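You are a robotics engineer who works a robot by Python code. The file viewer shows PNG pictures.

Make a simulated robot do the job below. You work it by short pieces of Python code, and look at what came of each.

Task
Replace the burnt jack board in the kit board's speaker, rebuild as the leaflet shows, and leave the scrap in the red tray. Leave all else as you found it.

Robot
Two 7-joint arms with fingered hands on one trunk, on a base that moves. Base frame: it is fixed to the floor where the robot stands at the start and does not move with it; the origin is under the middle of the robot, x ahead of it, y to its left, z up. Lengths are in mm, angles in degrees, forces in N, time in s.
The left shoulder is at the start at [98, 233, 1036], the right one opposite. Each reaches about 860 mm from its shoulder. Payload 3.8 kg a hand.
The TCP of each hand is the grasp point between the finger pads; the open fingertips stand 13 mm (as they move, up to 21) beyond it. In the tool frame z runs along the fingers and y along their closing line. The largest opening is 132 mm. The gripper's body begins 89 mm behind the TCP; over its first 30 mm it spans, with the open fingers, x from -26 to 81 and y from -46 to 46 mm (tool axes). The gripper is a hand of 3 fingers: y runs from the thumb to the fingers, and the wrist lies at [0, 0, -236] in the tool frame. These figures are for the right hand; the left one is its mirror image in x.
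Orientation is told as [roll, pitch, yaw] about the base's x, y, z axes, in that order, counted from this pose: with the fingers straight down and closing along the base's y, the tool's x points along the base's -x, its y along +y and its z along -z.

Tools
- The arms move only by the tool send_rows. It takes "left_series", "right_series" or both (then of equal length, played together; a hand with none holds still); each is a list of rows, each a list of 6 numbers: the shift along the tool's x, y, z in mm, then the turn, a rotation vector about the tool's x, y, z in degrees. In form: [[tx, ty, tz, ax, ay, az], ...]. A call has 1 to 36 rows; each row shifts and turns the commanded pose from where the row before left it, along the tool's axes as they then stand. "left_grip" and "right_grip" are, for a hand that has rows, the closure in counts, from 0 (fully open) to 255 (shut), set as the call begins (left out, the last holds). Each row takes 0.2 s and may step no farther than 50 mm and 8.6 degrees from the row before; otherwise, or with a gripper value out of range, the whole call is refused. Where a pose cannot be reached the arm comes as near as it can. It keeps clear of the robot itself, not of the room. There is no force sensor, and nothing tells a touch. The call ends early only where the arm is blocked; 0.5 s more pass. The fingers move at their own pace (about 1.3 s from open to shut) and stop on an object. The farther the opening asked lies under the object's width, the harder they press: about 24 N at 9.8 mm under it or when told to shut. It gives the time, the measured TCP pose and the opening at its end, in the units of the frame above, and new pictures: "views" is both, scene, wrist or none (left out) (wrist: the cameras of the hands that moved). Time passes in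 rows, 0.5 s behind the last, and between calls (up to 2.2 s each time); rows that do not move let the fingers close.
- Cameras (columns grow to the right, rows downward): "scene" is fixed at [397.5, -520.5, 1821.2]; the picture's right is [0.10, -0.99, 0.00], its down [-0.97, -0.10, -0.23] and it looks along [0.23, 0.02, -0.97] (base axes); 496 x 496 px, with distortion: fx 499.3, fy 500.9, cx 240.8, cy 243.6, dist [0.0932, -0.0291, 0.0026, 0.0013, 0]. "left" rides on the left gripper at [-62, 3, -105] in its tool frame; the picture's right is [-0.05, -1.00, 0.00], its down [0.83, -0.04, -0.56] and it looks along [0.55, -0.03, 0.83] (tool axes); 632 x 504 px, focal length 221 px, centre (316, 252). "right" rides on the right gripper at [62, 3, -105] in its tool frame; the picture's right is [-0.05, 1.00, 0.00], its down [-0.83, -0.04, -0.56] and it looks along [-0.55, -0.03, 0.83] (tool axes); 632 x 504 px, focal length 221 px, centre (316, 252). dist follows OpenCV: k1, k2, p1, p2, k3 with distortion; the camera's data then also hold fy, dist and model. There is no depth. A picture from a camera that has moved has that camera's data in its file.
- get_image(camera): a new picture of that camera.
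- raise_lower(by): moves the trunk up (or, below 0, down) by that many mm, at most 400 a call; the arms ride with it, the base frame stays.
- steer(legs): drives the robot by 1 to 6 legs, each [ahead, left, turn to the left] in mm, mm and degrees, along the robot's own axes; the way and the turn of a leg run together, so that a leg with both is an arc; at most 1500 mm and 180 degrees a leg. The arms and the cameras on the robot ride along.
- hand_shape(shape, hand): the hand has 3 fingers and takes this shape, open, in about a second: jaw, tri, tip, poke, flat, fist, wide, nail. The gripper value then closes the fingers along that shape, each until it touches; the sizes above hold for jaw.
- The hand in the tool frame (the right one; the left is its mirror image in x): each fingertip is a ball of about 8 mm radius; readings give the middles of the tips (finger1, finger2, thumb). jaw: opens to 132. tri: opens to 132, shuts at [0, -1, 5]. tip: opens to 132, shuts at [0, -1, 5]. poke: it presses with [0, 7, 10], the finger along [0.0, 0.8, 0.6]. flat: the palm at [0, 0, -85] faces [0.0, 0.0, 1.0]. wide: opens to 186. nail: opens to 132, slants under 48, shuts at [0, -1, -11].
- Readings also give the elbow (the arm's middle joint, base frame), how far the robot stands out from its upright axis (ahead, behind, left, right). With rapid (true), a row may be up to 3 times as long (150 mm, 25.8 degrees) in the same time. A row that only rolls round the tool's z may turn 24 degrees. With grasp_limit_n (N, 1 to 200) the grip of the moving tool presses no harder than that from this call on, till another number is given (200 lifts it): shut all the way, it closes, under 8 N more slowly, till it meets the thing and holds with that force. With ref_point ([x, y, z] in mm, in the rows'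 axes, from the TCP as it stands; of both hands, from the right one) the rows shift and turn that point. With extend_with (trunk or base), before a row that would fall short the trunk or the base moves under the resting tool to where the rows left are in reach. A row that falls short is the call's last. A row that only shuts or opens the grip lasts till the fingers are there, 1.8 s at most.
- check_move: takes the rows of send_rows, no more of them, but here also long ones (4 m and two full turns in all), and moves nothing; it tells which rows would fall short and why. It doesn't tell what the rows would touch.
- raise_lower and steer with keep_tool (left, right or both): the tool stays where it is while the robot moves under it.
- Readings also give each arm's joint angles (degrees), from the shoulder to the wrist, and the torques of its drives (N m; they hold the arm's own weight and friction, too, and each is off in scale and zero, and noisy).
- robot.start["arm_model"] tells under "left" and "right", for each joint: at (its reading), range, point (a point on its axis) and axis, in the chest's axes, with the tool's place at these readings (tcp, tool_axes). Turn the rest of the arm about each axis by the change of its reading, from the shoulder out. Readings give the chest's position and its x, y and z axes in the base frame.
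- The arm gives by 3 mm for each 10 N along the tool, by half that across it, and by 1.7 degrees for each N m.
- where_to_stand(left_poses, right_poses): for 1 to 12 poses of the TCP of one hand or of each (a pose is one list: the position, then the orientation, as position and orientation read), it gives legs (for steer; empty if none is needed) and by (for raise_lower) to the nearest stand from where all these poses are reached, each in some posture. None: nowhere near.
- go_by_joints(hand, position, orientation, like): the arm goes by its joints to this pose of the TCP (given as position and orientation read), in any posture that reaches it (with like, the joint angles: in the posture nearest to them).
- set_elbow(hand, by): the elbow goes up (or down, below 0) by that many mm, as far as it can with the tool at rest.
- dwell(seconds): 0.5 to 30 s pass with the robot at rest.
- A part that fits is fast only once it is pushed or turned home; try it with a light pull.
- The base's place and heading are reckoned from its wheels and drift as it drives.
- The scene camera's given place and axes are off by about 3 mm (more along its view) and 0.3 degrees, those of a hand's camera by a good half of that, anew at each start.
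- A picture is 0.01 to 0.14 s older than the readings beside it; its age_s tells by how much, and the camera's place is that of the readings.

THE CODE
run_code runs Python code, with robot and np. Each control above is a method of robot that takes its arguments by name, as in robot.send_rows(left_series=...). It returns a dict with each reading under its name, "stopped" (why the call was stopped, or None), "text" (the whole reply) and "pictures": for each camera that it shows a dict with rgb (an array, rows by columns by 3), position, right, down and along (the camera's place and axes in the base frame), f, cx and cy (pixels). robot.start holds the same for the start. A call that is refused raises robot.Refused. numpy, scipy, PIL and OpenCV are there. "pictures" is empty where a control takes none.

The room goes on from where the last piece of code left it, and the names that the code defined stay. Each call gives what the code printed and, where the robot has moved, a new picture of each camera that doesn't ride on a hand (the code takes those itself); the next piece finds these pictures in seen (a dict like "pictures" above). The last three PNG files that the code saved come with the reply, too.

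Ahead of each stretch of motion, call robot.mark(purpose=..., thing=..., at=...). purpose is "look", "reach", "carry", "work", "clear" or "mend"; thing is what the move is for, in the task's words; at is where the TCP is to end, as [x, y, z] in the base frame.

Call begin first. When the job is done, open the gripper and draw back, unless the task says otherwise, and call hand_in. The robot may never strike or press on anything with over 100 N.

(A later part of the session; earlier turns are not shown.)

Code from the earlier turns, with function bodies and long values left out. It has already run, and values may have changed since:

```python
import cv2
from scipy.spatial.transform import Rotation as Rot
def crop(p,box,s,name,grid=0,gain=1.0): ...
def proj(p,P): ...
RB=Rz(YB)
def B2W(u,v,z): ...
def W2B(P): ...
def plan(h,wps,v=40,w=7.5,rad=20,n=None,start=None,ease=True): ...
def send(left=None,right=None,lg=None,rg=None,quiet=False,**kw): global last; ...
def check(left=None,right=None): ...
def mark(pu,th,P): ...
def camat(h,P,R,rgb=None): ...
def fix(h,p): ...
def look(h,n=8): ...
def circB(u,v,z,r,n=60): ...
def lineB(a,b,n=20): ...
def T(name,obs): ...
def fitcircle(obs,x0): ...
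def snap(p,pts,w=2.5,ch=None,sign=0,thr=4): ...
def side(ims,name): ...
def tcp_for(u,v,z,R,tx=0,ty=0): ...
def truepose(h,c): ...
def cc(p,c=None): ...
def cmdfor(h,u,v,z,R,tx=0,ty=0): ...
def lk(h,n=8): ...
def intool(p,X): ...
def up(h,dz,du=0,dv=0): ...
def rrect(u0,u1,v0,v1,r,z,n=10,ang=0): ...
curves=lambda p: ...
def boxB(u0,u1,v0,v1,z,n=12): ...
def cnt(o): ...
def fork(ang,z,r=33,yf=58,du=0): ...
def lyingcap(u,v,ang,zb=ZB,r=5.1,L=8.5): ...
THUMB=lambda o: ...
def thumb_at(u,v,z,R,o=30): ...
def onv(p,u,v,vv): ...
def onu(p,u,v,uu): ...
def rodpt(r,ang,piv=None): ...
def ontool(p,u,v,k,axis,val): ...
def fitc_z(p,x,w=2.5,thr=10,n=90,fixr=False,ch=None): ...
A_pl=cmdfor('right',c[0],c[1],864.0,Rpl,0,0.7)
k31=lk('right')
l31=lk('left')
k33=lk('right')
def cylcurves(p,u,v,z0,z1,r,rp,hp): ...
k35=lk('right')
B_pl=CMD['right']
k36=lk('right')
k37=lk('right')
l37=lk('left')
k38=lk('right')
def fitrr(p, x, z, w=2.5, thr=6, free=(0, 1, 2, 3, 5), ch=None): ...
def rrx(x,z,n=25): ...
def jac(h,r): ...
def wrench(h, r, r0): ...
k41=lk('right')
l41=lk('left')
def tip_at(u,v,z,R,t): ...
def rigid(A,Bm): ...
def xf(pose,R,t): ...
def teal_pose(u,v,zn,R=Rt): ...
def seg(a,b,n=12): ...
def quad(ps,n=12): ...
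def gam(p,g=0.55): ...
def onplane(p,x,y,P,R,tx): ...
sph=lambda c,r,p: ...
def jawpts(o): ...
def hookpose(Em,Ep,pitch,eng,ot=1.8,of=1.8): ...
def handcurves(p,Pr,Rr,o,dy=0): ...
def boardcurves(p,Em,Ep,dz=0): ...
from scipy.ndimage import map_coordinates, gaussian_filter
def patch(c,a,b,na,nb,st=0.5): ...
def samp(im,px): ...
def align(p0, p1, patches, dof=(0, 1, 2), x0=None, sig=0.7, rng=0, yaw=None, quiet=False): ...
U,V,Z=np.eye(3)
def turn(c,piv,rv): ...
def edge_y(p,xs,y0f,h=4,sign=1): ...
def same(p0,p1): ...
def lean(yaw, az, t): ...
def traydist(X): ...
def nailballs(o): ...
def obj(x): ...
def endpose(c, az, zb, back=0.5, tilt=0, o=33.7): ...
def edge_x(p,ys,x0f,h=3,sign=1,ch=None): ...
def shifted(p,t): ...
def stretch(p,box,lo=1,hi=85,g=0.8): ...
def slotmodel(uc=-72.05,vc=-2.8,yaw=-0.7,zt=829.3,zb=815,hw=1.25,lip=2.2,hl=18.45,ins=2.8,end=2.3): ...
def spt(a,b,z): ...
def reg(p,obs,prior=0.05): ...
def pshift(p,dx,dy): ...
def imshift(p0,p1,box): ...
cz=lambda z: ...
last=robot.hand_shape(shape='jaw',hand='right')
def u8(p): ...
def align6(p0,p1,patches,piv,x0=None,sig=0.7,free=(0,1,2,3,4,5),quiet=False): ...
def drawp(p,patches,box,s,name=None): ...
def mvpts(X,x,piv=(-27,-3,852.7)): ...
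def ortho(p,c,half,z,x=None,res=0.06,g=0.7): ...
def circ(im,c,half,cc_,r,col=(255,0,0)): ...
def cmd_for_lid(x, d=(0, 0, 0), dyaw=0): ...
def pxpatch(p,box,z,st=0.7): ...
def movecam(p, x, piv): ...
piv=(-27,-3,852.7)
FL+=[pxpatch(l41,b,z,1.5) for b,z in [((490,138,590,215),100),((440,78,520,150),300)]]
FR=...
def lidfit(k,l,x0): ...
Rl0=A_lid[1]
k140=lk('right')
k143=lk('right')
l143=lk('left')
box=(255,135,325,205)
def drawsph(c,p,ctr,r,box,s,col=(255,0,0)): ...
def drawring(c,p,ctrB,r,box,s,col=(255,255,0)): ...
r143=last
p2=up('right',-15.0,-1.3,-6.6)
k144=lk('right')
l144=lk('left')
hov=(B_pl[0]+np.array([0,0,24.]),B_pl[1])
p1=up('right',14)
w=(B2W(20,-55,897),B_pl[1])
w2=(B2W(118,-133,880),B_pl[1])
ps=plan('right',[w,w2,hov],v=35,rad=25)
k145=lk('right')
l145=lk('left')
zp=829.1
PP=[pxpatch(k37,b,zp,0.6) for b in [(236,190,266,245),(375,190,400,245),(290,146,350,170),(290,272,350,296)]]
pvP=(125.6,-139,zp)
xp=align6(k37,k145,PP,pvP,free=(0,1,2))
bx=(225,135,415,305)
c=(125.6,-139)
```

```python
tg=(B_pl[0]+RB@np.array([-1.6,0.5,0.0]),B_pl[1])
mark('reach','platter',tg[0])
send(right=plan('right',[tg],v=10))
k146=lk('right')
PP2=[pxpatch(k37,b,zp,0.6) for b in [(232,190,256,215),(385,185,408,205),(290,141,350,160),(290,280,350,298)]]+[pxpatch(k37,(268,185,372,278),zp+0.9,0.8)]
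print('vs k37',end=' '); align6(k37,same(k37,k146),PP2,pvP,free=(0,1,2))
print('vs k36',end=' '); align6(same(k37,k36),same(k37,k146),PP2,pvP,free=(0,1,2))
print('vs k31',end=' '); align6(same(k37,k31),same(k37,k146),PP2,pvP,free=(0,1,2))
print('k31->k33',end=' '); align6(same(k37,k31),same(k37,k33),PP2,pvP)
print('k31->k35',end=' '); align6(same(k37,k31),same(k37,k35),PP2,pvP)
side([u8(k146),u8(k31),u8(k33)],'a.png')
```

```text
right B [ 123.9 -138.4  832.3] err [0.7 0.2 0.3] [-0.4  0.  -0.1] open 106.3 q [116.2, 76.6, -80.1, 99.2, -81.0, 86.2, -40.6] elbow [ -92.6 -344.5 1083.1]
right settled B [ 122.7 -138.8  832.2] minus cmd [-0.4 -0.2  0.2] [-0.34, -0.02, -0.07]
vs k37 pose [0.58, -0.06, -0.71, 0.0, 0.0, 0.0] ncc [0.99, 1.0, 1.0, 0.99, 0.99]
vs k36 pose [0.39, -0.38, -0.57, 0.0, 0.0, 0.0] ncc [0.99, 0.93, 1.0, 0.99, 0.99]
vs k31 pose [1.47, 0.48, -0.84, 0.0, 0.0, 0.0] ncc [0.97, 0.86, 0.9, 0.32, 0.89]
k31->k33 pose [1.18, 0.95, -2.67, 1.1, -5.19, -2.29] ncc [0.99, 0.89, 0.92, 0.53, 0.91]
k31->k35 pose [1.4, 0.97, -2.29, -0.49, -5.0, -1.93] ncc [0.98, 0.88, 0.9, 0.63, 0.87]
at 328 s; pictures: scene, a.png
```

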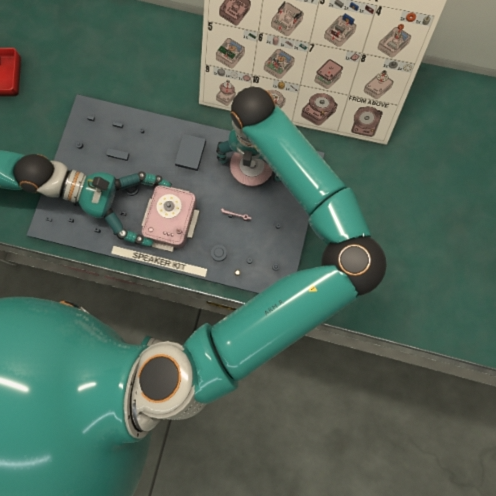

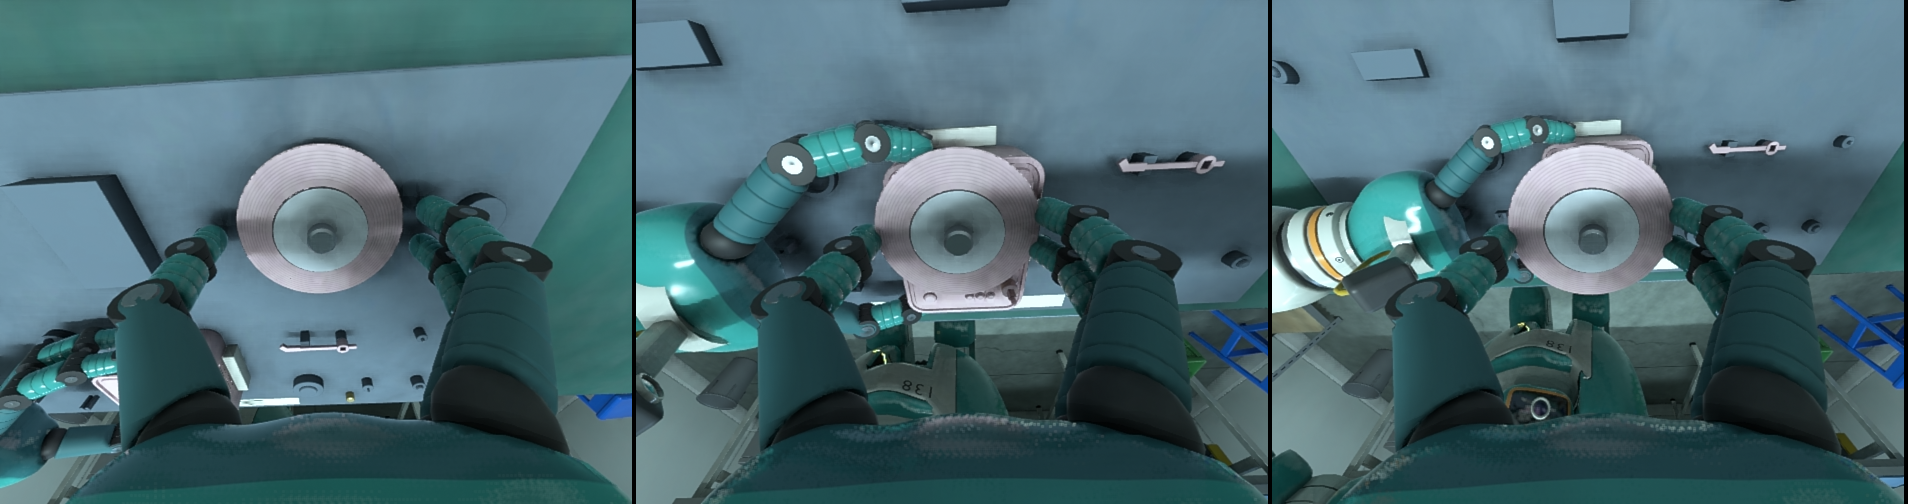

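```python
tg=up('right',-1.2,0.5,-0.3)
mark('reach','platter',tg[0])
send(right=[tg,tg],quiet=True)
send(right=[tg],rg=255,grasp_limit_n=14)
k147=lk('right')
print(last['right_fingertips'])
print('vs k146',end=' '); align6(same(k37,k146),same(k37,k147),PP2,pvP,free=(0,1,2,3,4))
side([crop(gam(k146,0.7),bx,5,None),crop(gam(k147,0.7),bx,5,None)],'a.png')
```

```text
right B [ 124.5 -138.3  831.2] err [0.8 0.6 0.4] [-0.4  0.  -0.1] open 82.5 q [116.1, 76.6, -80.2, 99.2, -81.1, 86.1, -40.6] elbow [ -93.1 -345.1 1085.4]
right settled B [ 122.3 -139.9  832.4] minus cmd [-1.3 -1.   1.6] [-0.42, 0.05, -0.13]
[[11.8, 48.7, 5.0], [-11.6, 48.6, 5.1], [0.0, -53.3, 3.6]]
vs k146 pose [0.11, 0.82, 0.73, 0.54, 0.29, 0.0] ncc [0.99, 0.94, 1.0, 0.99, 0.99]
at 330 s; pictures: scene, a.png
```

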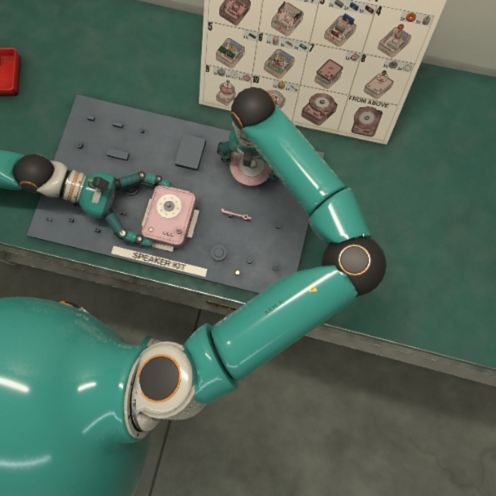

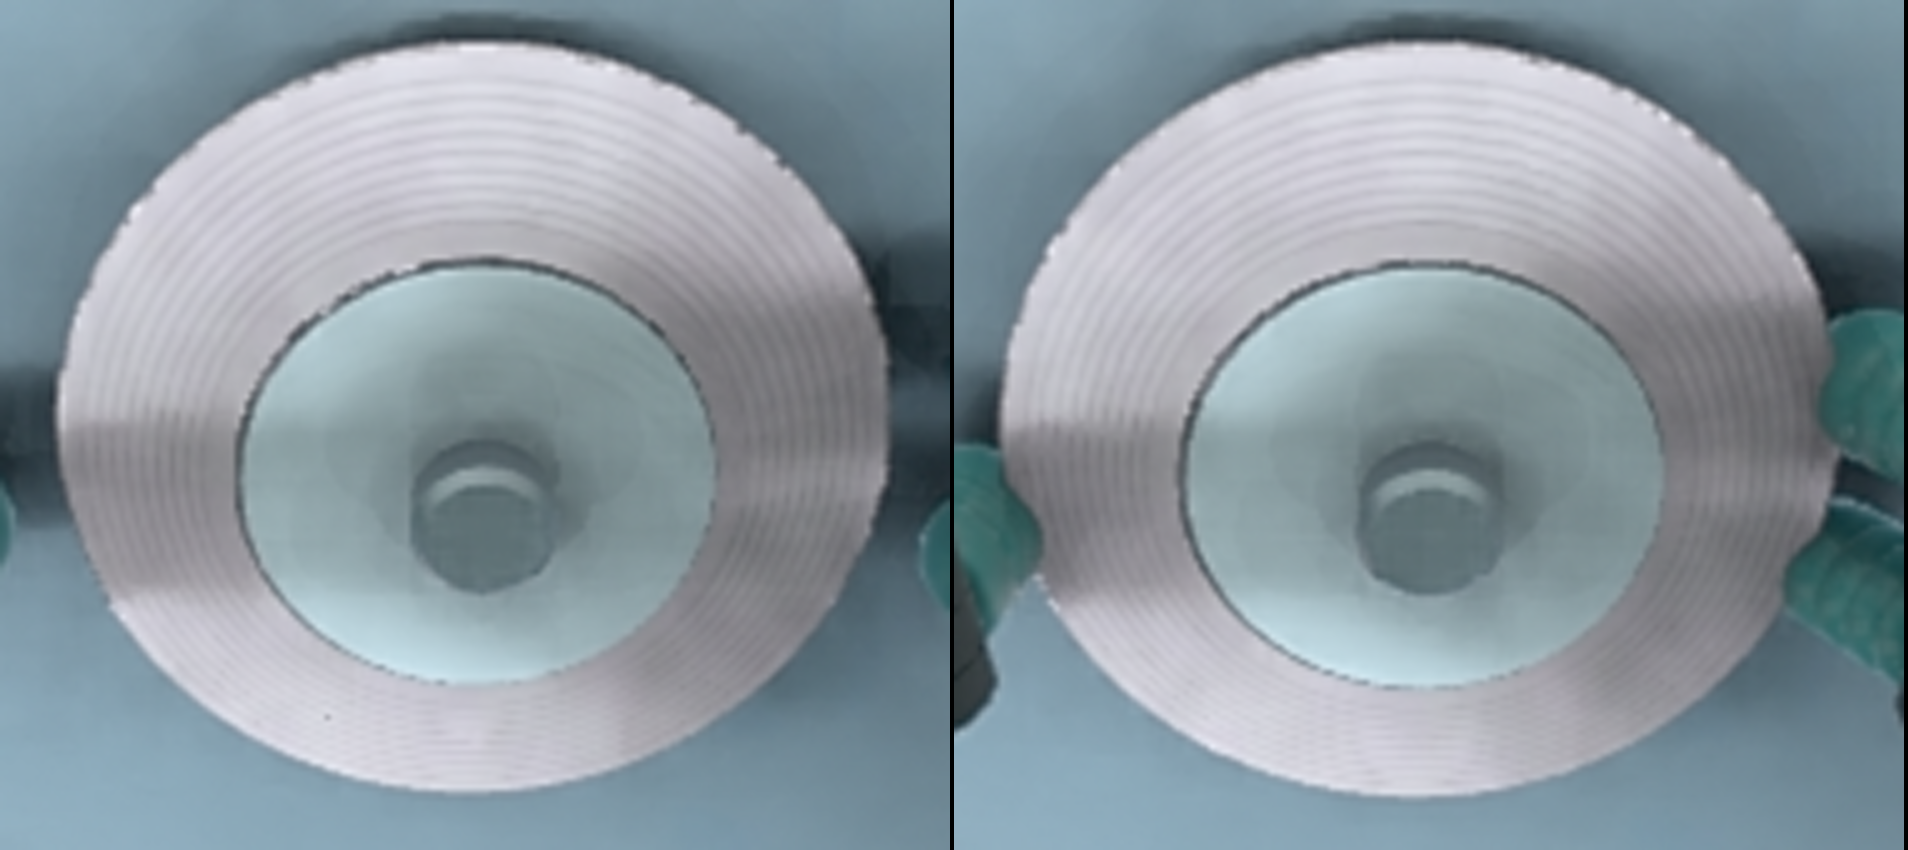

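```python
hov=(B2W(-12.0,1.6,879.0),A_pl[1])
p1=up('right',12)
w1=up('right',58,-4,4); w2=(B2W(-10,-0.5,892),A_pl[1])
ps=plan('right',[p1],v=5,ease=False)+plan('right',[w1,w2,hov],v=22,rad=25,start=p1)
check(right=ps)
mark('carry','platter',hov[0])
send(right=ps)
k148=lk('right'); l148=lk('left')
print('vs k146',end=' '); align6(same(k37,k146),same(k37,k148),PP2,pvP,free=(0,1,2,3,4))
side([crop(gam(k31,0.7),(200,110,430,330),4,None,grid=20),crop(gam(k148,0.7),(200,110,430,330),4,None,grid=20)],'a.png')
side([crop(gam(l31,0.7),(170,70,470,310),3,None,grid=20),crop(gam(l148,0.7),(170,70,470,310),3,None,grid=20)],'b.png')
```

```text
16 every row is in reach
right fingertips at the last pose, as now bent (base frame): [[682.0, -389.0, 874.0], [658.0, -385.0, 874.0], [684.0, -287.0, 875.0]]
right B [-12.    0.9 879. ] err [ 0.  -0.7  0. ] [ 0.  -0.1  0.2] open 79.2 q [127.1, 67.3, -76.9, 124.4, -74.0, 87.8, -4.3] elbow [ -64.1 -291.6 1117.4]
right settled B [-12.3   1.4 879.1] minus cmd [-0.3 -0.2  0.1] [-0.04, -0.02, 0.25]
left settled B [-27.7  27.5 833.1] minus cmd [-2.4  0.  -0.4] [-0.16, -0.02, -0.11]
vs k146 pose [1.07, 0.97, 0.8, 3.2, -3.61, 0.0] ncc [0.94, 0.93, 0.94, -0.16, 0.68]
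at 333 s; pictures: scene, a.png, b.png
```

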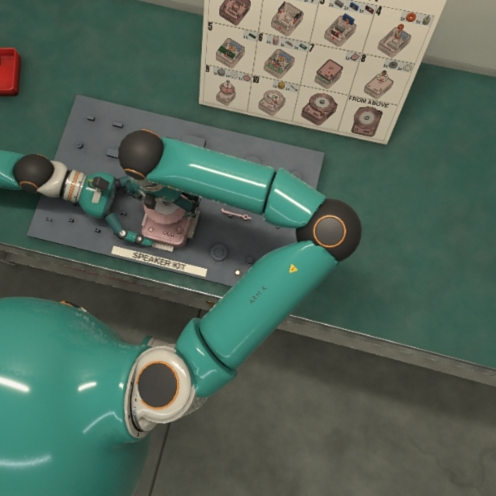

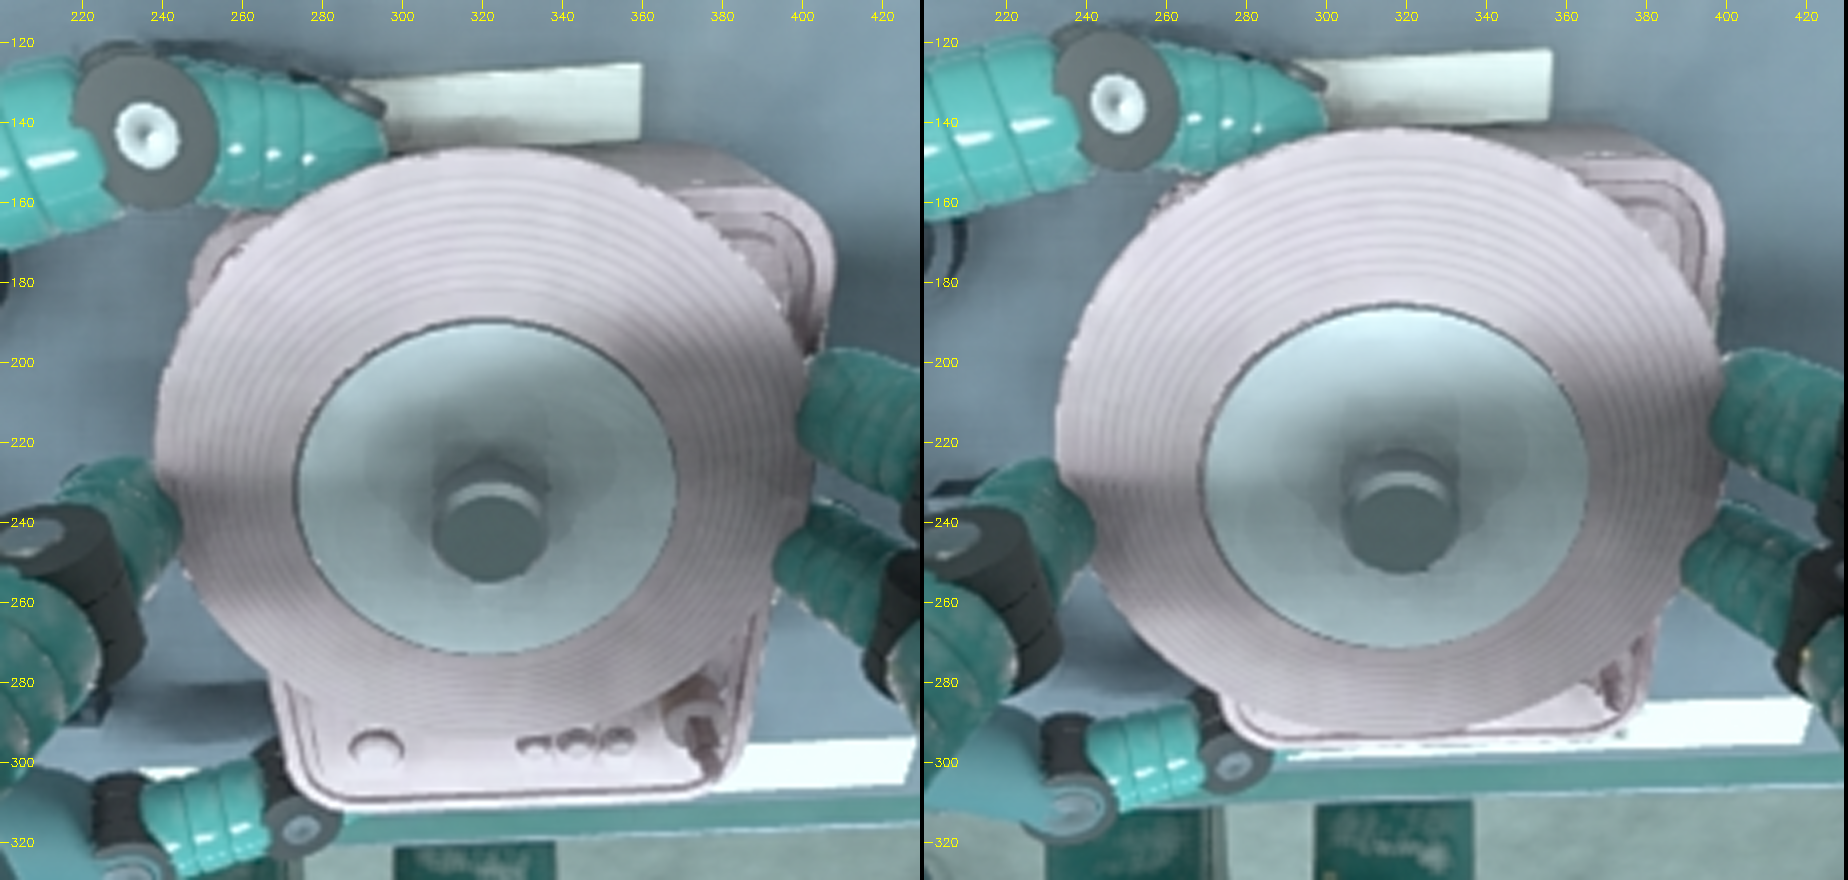

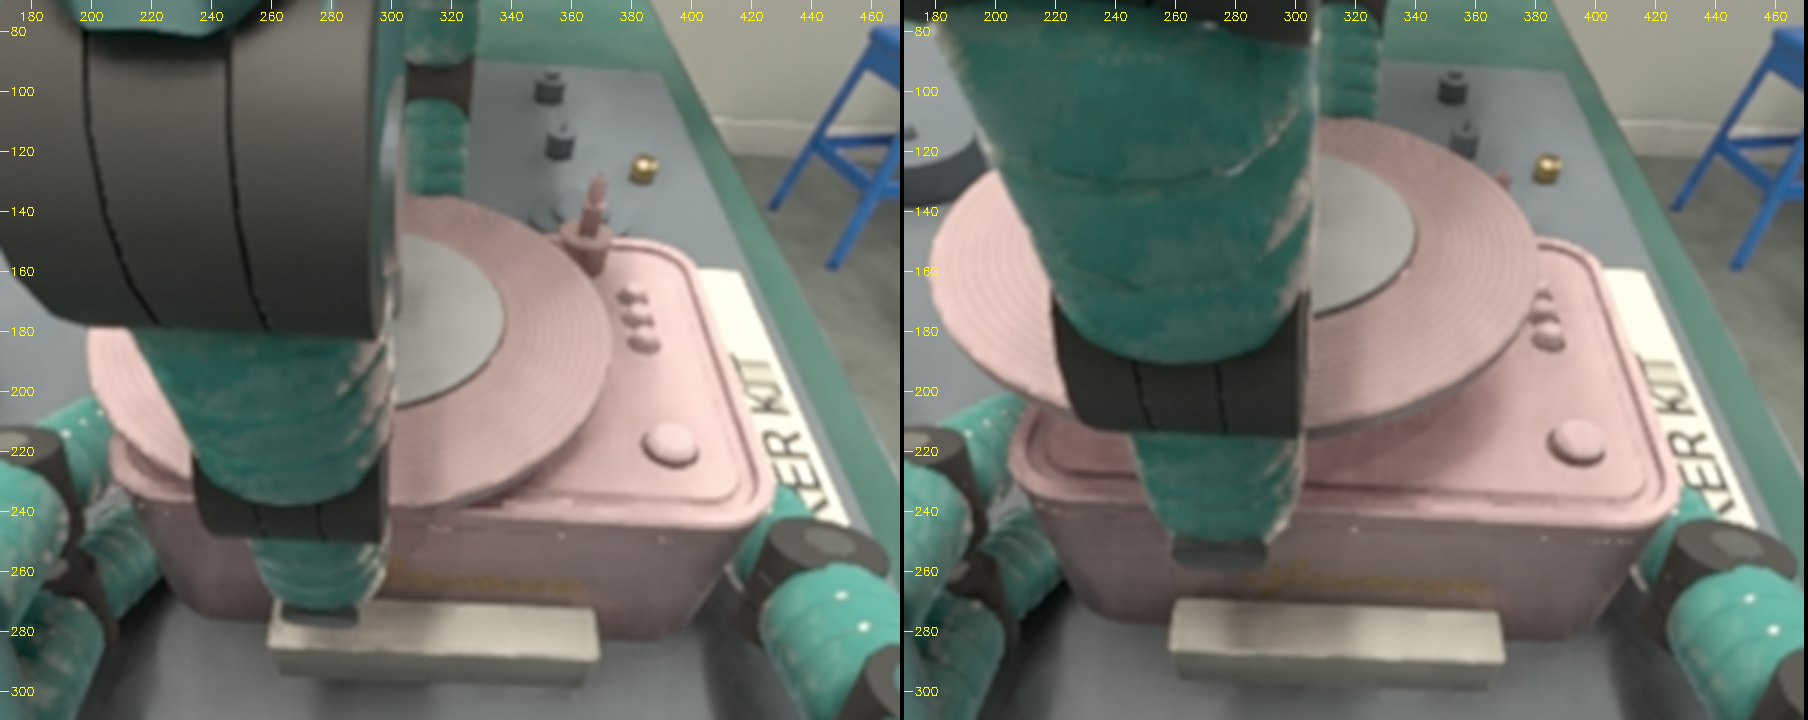

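```python
from scipy.optimize import least_squares
from scipy.ndimage import map_coordinates
def ringpts(x,r,dz,ang):
    R=Rot.from_rotvec(np.radians([x[3],x[4],0])).as_matrix()
    L=np.stack([r*np.cos(ang),r*np.sin(ang),np.full_like(ang,dz)],1)@R.T+np.array(x[:3])
    return B2W(0,0,0)+L@RB.T
def edges(p,x,r,dz,angs,chan,sign,w=2.5):
    im=np.sqrt(np.clip(p['rgb'],0,255))@np.array(chan,float); im=gaussian_filter(im,0.5)
    out=[]; ds=np.arange(-w,w+1e-6,0.05)
    for a in angs:
        q=np.array([proj(p,ringpts(x,r+d,dz,np.array([a])))[0] for d in ds])
        v=map_coordinates(im,[q[:,1],q[:,0]],order=3,mode='nearest'); g=sign*np.gradient(gaussian_filter(v,4))
        i=np.argmax(g[6:-6])+6; out.append(q[i])
    return np.array(out)
def rad_of(p,x,dz,q):
    R=RB@Rot.from_rotvec(np.radians([x[3],x[4],0])).as_matrix(); c=B2W(*x[:3])+R[:,2]*dz
    d=np.array(p['along'])[None]+((q[:,0]-p['cx'])/p['f'])[:,None]*np.array(p['right'])+((q[:,1]-p['cy'])/p['f'])[:,None]*np.array(p['down'])
    t=((c-p['position'])@R[:,2])/(d@R[:,2]); X=p['position']+d*t[:,None]-c
    return np.linalg.norm(X,axis=1)
A=lambda a,b,n=25: np.radians(np.linspace(a,b,n))
def platfit(k,l,x0,rs=None,show_=None):
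    x=np.array(x0,float)
    for it in range(3):
        E=[(k,0,0.9,edges(k,x,27.0,0.9,A(0,355,72),(-1,1,0),-1)),
           (k,1,0,edges(k,x,46.3,0,np.r_[A(-15,12,12),A(55,68,6),A(110,135,10),A(-125,-115,3)],(1,-1,0),-1))]
        if l is not None:
            E+=[(l,0,0.9,edges(l,x,27.0,0.9,A(125,225,20),(-1,1,0),-1)),(l,1,0,edges(l,x,46.3,0,np.r_[A(-25,35,14),A(215,245,8)],(1,-1,0),-1))]
        def res(y):
            rr=rs if rs is not None else y[5:]
            return np.concatenate([rad_of(p,y[:5],dz,q)-rr[i] for p,i,dz,q in E])
        s=least_squares(res,np.r_[x,[] if rs is not None else [27,46.3]],loss='soft_l1',f_scale=0.15); x=s.x[:5]
    print(np.round(s.x,2).tolist(),'med res',np.round(np.median(np.abs(s.fun)),3))
    if show_:
        ims=[]
        for p,bx_,sc in ((k,(200,110,430,330),4),(l,(170,70,470,290),3)):
            if p is None: continue
            c=crop(gam(p,0.7),bx_,sc,None)
            for pp,i,dz,q in E:
                if pp is p:
                    for z in q: cv2.circle(c,tuple(((z-np.array(bx_[:2])+0.5)*sc).astype(int)),2,(255,0,0),-1)
            ims.append(c)
        side(ims,show_)
    return s.x
def regR(k,pat=None):
    x=align6(k41,k,pat or [FR[i] for i in(0,1,2,3,5,6)],piv,x0=(-1,1,-2,0,0,0)); return movecam(k,x,piv)
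def regL(l,pat=None):
    x=align6(l41,l,pat or [FL[i] for i in (0,1,2,3,4,6,7,8)],piv,x0=(0,2,1.8,0,0,0)); return movecam(l,x,piv)
k31c=regR(k31); l31c=regL(l31); k148c=regR(k148); l148c=regL(l148)
p31=platfit(k31c,l31c,(-10.3,1.1,861,0,0),show_='a.png')
p148=platfit(k148c,l148c,(-10.3,1.1,877,0,0),rs=p31[5:],show_='b.png')
platfit(k31c,None,(-10.3,1.1,861,0,0),rs=p31[5:]); platfit(k148c,None,p148,rs=p31[5:])
```

```text
pose [-2.27, 1.63, -5.4, -0.57, -3.1, 0.21] ncc [0.98, 0.92, 0.9, 0.46, 0.8, 0.95]
pose [-0.06, 2.32, 2.01, -0.15, -0.04, 0.17] ncc [0.9, 1.0, 0.98, 0.98, 1.0, 1.0, 0.93, 1.0]
pose [-1.34, 0.91, -2.42, 0.13, 0.27, -0.19] ncc [0.97, 0.97, 0.96, 0.67, 0.97, 0.93]
pose [0.24, 2.17, 1.81, -0.04, -0.01, 0.22] ncc [0.97, 1.0, 0.98, 0.99, 1.0, 1.0, 0.93, 1.0]
[-10.12, 0.1, 860.09, 3.4, 1.82, 28.35, 48.31] med res 0.289
[-11.27, 2.02, 874.13, 0.89, 0.43] med res 0.302
[-10.04, 0.1, 860.87, 0.89, 2.69] med res 0.067
[-11.58, 2.0, 874.06, 1.61, -0.24] med res 0.155
at 333 s; pictures: a.png, b.png
```

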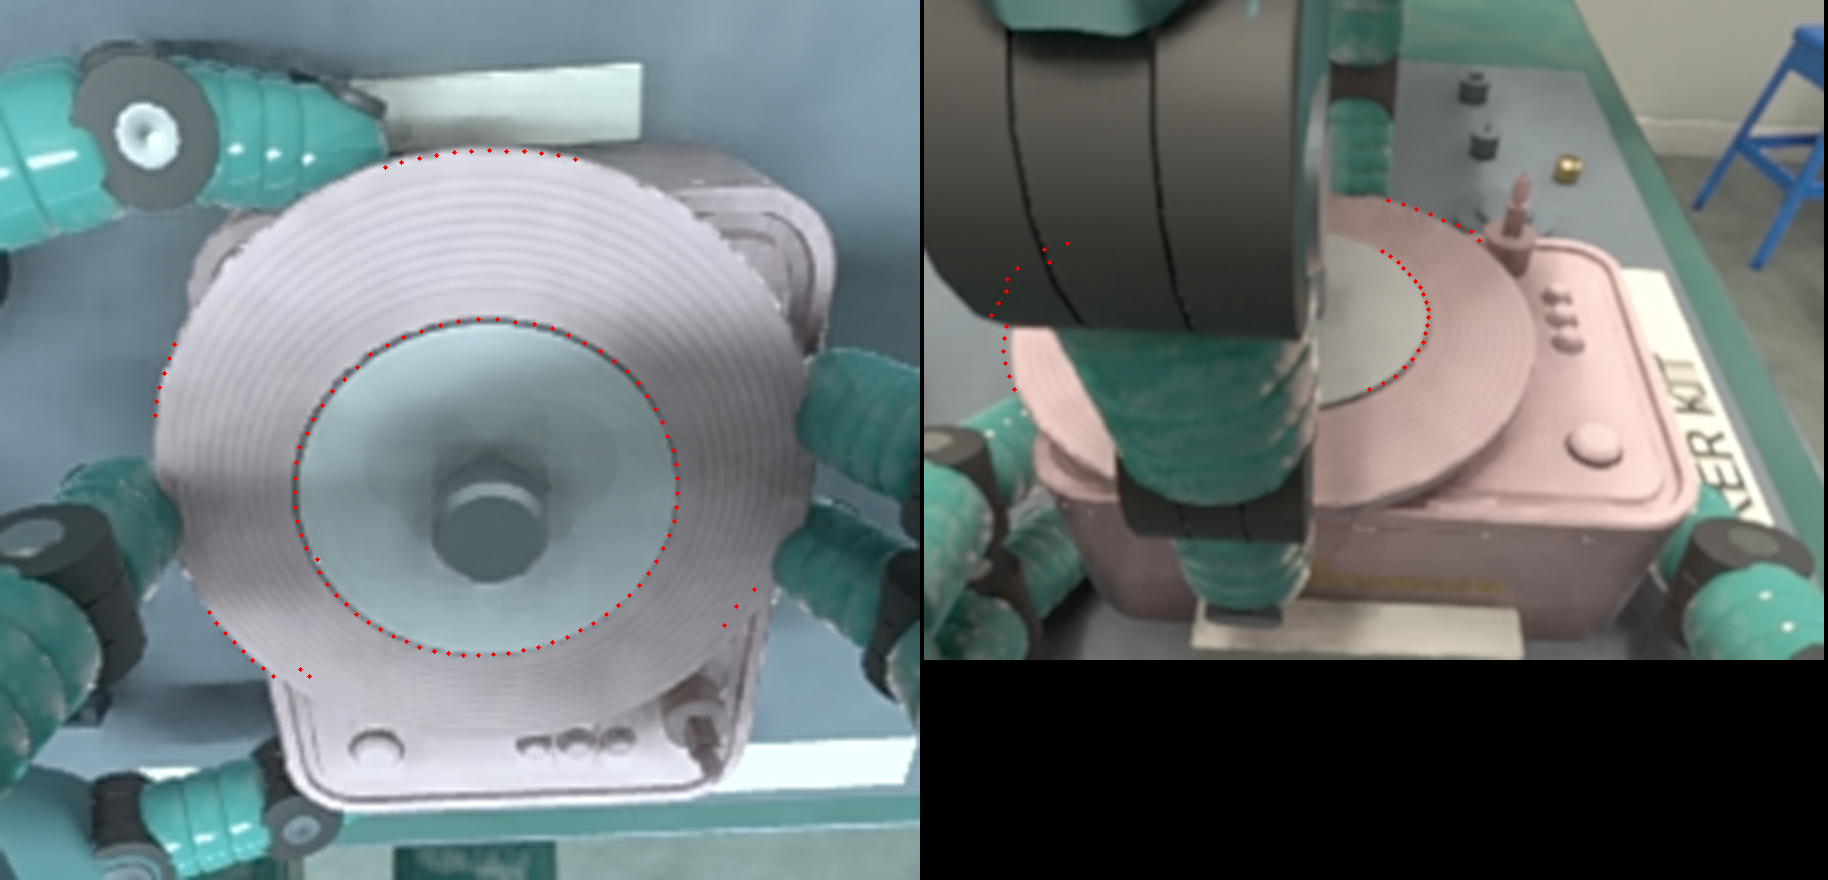

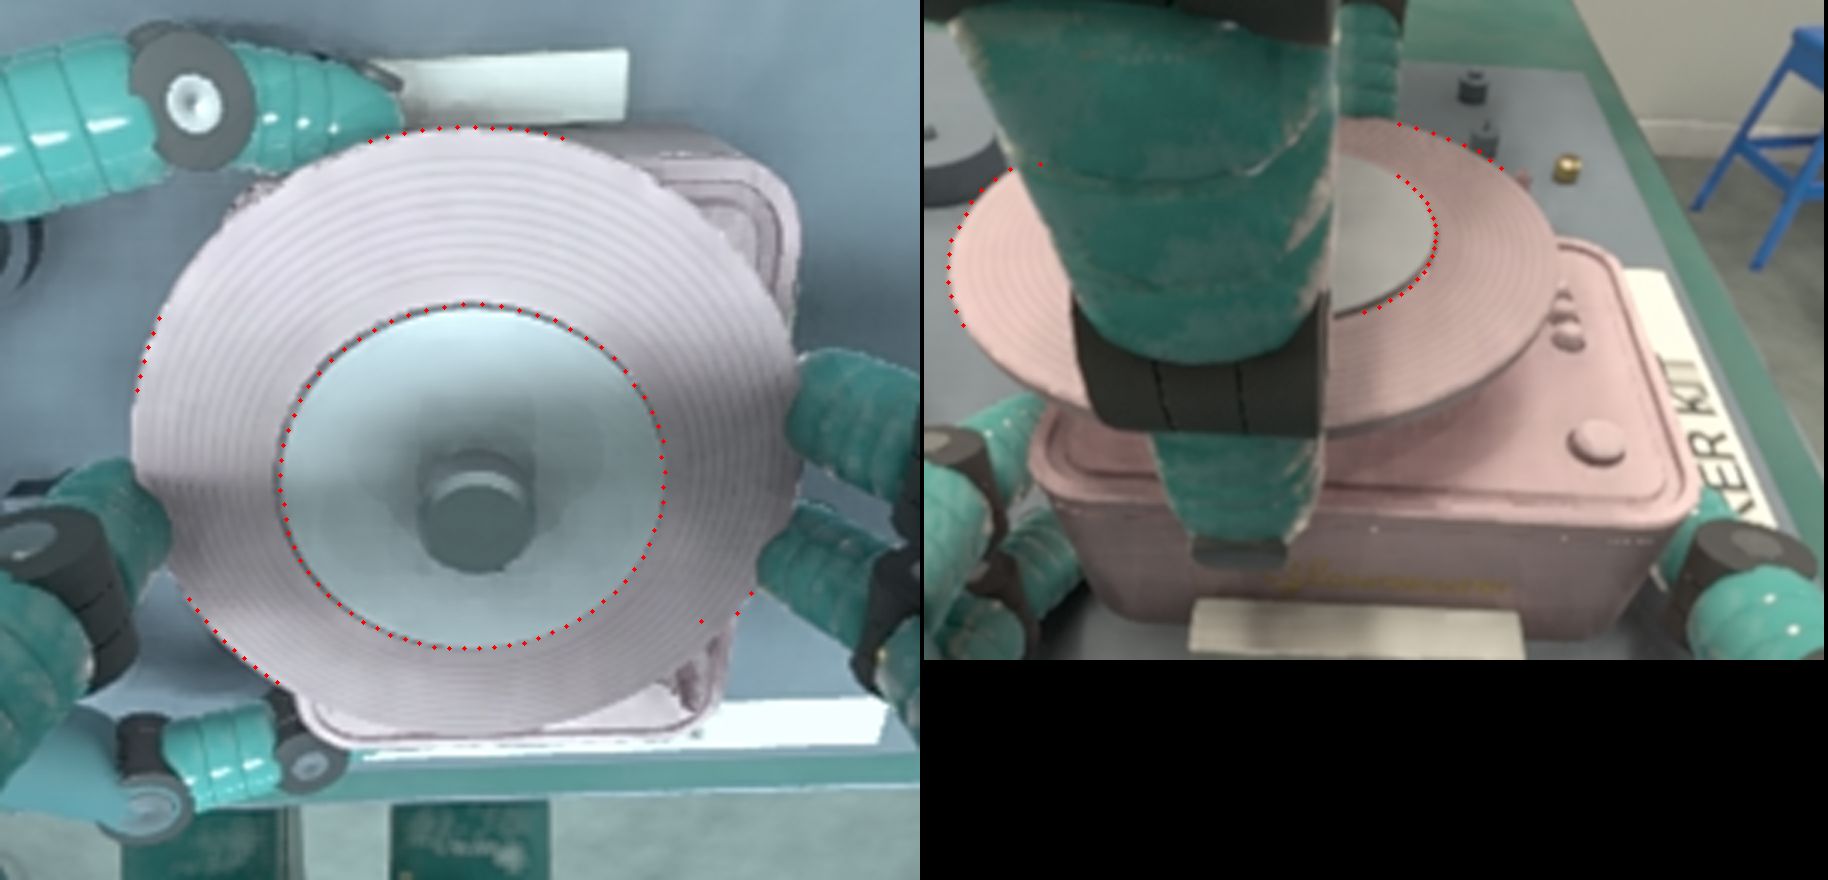

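```python
zt=852.7
LT=[patch((20,-37,zt),U,V,7,7),patch((-65,23,zt+1),U,V,7,7),patch((-65,-13,zt+0.8),U,V,6,13),patch((7,-5,zt+0.8),U,V,6,12),patch((-27,-8,zt+0.8),U,V,5,9),patch((-10,-17,zt+0.8),U,V,14,5),patch((-76,32,zt),U,V,5,5),patch((22,31,zt),U,V,5,5),patch((-76,-36,zt),U,V,4,6)]
def gray(p):
    q=dict(p); g=p['rgb'].astype(float); q['rgb']=np.stack([g.mean(2),g.mean(2),g[...,2]],-1); return q
x=align6(gray(k143),gray(l145),LT,piv,sig=0.6); l145c=movecam(l145,x,piv)
def orth2(p,c,half,z,res=0.12): return ortho(p,c,half,z,res=res)
a=orth2(k143,(-27,-3),60,zt+0.6); b=orth2(l145c,(-27,-3),60,zt+0.6)
side([a,np.dstack([a[...,2],b[...,2],b[...,2]])],'a.png')
```

```text
pose [0.41, -2.19, -0.65, 2.17, -0.15, 0.08] ncc [0.76, 0.46, 0.5, 0.81, 0.76, 0.62, 0.69, 0.68, 0.54]
at 333 s; pictures: none, as the robot has not moved
```

```python
from scipy import ndimage as ndi
def leds(p,box):
    im=p['rgb'].astype(float)[box[1]:box[3],box[0]:box[2]]; y=1-im[...,2]/(0.5*(im[...,0]+im[...,1])+1)
    lab,n=ndi.label(y>0.33); out=[]
    for i in range(1,n+1):
        m=ndi.binary_dilation(lab==i,iterations=1)
        if (lab==i).sum()<6: continue
        w=np.clip(y-np.median(y)-0.05,0,None)*m; cy,cx=ndi.center_of_mass(w); out.append((cx+box[0],cy+box[1]))
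    return np.array(out)
def onplane(p,q,z):
    q=np.atleast_2d(q); d=np.array(p['along'])[None]+((q[:,0]-p['cx'])/p['f'])[:,None]*np.array(p['right'])+((q[:,1]-p['cy'])/p['f'])[:,None]*np.array(p['down'])
    t=(z-p['position'][2])/d[:,2]; return np.array([W2B(X) for X in p['position']+d*t[:,None]])
def circfit(P):
    s=least_squares(lambda y:np.hypot(P[:,0]-y[0],P[:,1]-y[1])-y[2],[P[:,0].mean(),P[:,1].mean(),10],loss='soft_l1',f_scale=0.15); return s.x,np.median(np.abs(s.fun))
for nm,p,b in (('k143',k143,(245,180,325,250)),('k140',k140,(270,180,360,270)),('k41',k41,(262,172,362,262)),('k38',k38,(265,165,360,255)),('l145',l145,(245,158,335,215)),('l37',l37,(245,158,335,215)),('l143',l143,(245,163,335,215))):
    q=leds(p,b); 
    for z in (854.5,):
        P=onplane(p,q,z); c,r=circfit(P); print(nm,len(q),z,np.round(c,2),round(r,2),np.round(sorted(np.degrees(np.arctan2(P[:,1]-c[1],P[:,0]-c[0]))),1))
```

```text
k143 7 854.5 [-11.1   0.8  18.1] 0.02 [-135.3  -90.2  -45.6   -0.4   44.9   89.7  179.6]
k140 7 854.5 [-8.1 -0.1 16.9] 0.02 [-135.4  -90.7  -45.8   44.7   89.6  134.4  179.5]
k41 8 854.5 [-10.3   0.2  18.5] 0.02 [-135.3  -90.4  -46.1   -0.5   44.8   89.8  134.5  179.6]
k38 8 854.5 [-10.1   0.9  18.4] 0.02 [-135.3  -90.6  -45.8   -0.5   44.5   89.6  134.6  179.6]
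l145 7 854.5 [-10.9   0.7  17.7] 0.02 [-135.3  -45.3   -0.3   44.6   89.7  134.8  179.8]
l37 7 854.5 [-11.1   0.8  17.7] 0.03 [-135.6  -45.6   -0.4   44.6   89.5  134.5  179.7]
l143 7 854.5 [-10.8   0.7  17.7] 0.03 [-179.9 -135.2  -45.3   -0.4   44.6   89.6  134.8]
at 333 s; pictures: none, as the robot has not moved
```

```python
LC=np.array([-11.1,0.8,854.5]); LA=np.radians(np.arange(8)*45-0.35); LED=np.array([B2W(LC[0]+18.1*np.cos(a),LC[1]+18.1*np.sin(a),LC[2]) for a in LA])
def regled(p,b,wrot=1.0):
    q=leds(p,b); pr=proj(p,LED); 
    d=q.mean(0)-pr.mean(0); idx=[np.argmin(np.linalg.norm(pr-z,axis=1)) for z in q]
    s=least_squares(lambda x:np.r_[(proj(movecam(p,x,LC),LED[idx])-q).ravel()/0.08,x[3:]/0.25*wrot],np.zeros(6))
    print(np.round(s.x,2),np.round(np.abs(s.fun[:-3]).mean()*0.08,3)); return movecam(p,s.x,LC)
l145c=regled(l145,(245,158,335,215)); l37c=regled(l37,(245,158,335,215)); k143c=regled(k143,(245,180,325,250)); k144c=regled(k144,(235,180,315,225)); k38c=regled(k38,(265,165,360,255)); k41c=regled(k41,(262,172,362,262))
bx2=(262,150,316,202); bx3=(250,195,304,247)
def hubdraw(p,bx_,u,v,zf,ztop):
    c=crop(gam(p,0.7),bx_,12,None,grid=10); drawring(c,p,(u,v,zf),9.5,bx_,12); drawring(c,p,(u,v,zf),4,bx_,12,(255,0,0)); drawring(c,p,(u,v,ztop),3.1,bx_,12,(255,0,0)); drawring(c,p,(LC[0],LC[1],854.5),11,bx_,12,(0,0,255)); return c
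side([hubdraw(l145c,bx2,-11.6,0.8,857.3,866.5),hubdraw(k144c,bx3,-11.6,0.8,857.3,866.5),hubdraw(l37c,bx2,-11.1,0.8,858.2,867.4)],'a.png')
```

```text
[ 0.5 -2.5 -1.7  0.1  0.1  0. ] 0.017
[ 0.3 -2.2 -1.6 -0.   0.1 -0.2] 0.039
[ 0.1 -0.   0.2  0.2 -0.1 -0. ] 0.035
[ 0.1 -1.1 -6.3 -0.4 -0.2 -0.2] 0.065
[ 1.7  0.1  2.  -0.  -0.1 -0.1] 0.038
[ 1.9 -0.7  2.4  0.1 -0.5 -0.1] 0.058
at 333 s; pictures: a.png
```

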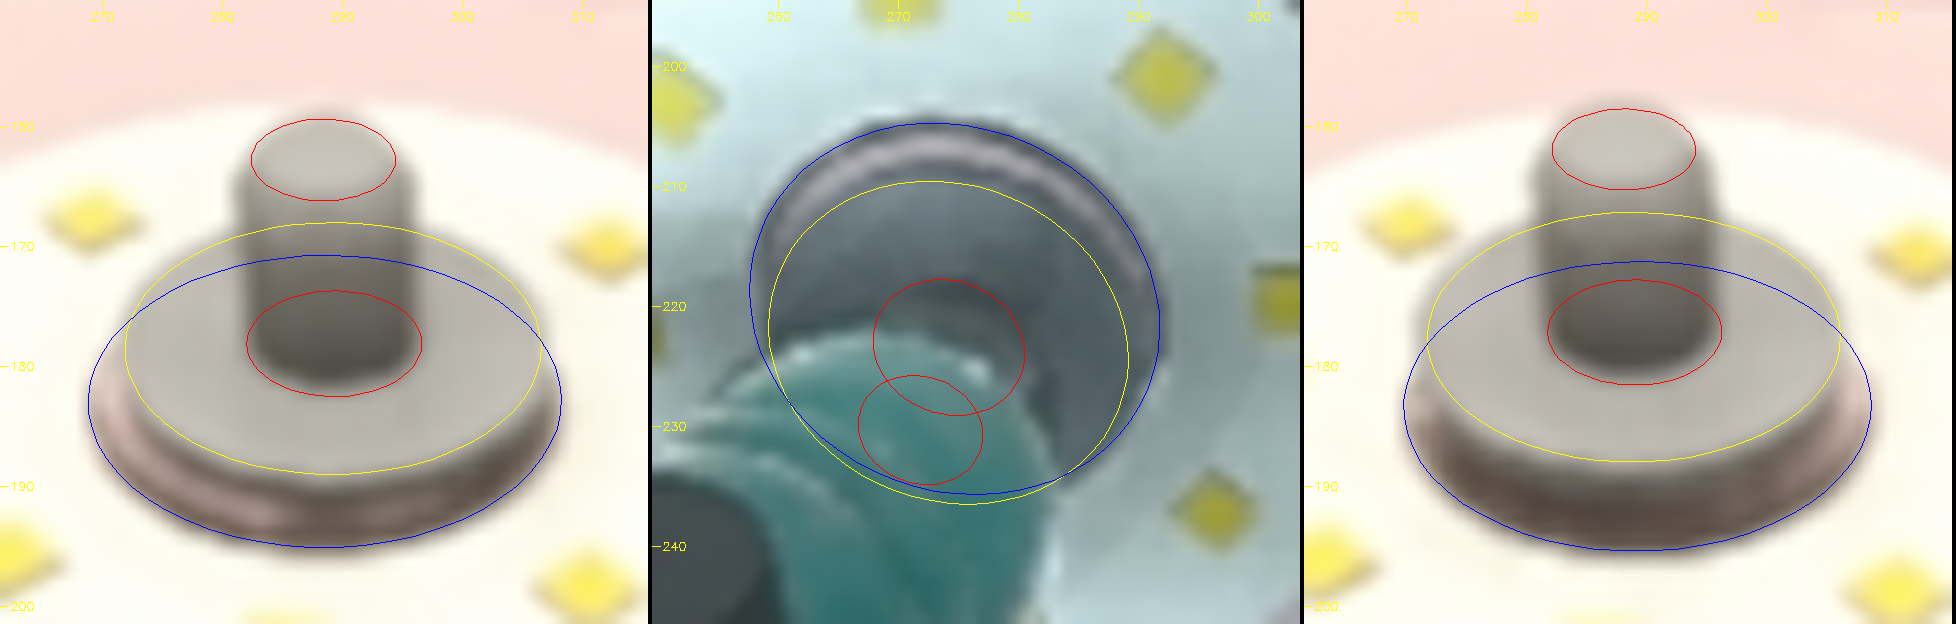

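```python
RLp=[pxpatch(l145c,b,z,0.5) for b,z in [((208,218,240,240),852.7),((382,207,424,243),853),((330,230,385,245),852),((388,158,408,200),852.7),((258,282,282,302),817),((345,280,375,303),817),((328,374,352,413),815),((222,348,250,400),815),((140,183,170,212),820),((376,118,392,133),818)]]+[pxpatch(l145c,(490,138,590,215),100,1.5),pxpatch(l145c,(440,78,520,150),300,1.5)]
def regL2(l):
    l=same(l145c,l); x=align6(l145c,l,RLp,piv); return movecam(l,x,piv)
RRp=[patch((23,-39,852.7),U,V,6.5,6.5),patch((-79,33,852.7),U,V,4,6),patch((-79,-38,852.7),U,V,4,6)]+[pxpatch(k143c,b,z) for b,z in [((300,120,324,144),819)]]+[mvpts(FR[i],np.array([-1.5,0.6,-2,0,0,0])) for i in (1,2,5)]
def regR2(k,pat=None):
    pat=pat or RRp; x=align6(k143c,k,pat,piv,free=(0,1,2)); x=align6(k143c,k,pat,piv,x0=x); return movecam(k,x,piv)
l148c=regL2(l148); k148c=regR2(k148)
p=platfit(k148c,l148c,(-11,1.5,876,0,0),show_='a.png')
platfit(k148c,None,p[:5],rs=p[5:])
side([drawp(k143c,RRp,(0,0,632,504),1.5),drawp(k148c,RRp,(0,0,632,504),1.5)],'b.png')
```

```text
pose [-0.14, 0.17, -0.14, -0.09, 0.01, 0.02] ncc [0.41, 0.89, 0.67, 0.78, 0.95, 0.99, 0.96, 0.98, 1.0, 0.99, 0.94, 1.0]
pose [0.23, -0.18, 0.42, 0.0, 0.0, 0.0] ncc [0.9, 0.98, 0.78, 0.97, 0.93, 0.84, 0.92]
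pose [0.29, 0.2, 1.24, 0.15, -1.2, -0.35] ncc [0.88, 0.99, 0.87, 0.97, 0.97, 0.98, 0.98]
[-9.25, 2.78, 876.71, -0.5, 0.91, 26.68, 46.56] med res 0.288
[-9.46, 2.72, 875.73, 0.94, 1.93] med res 0.113
at 333 s; pictures: a.png, b.png
```

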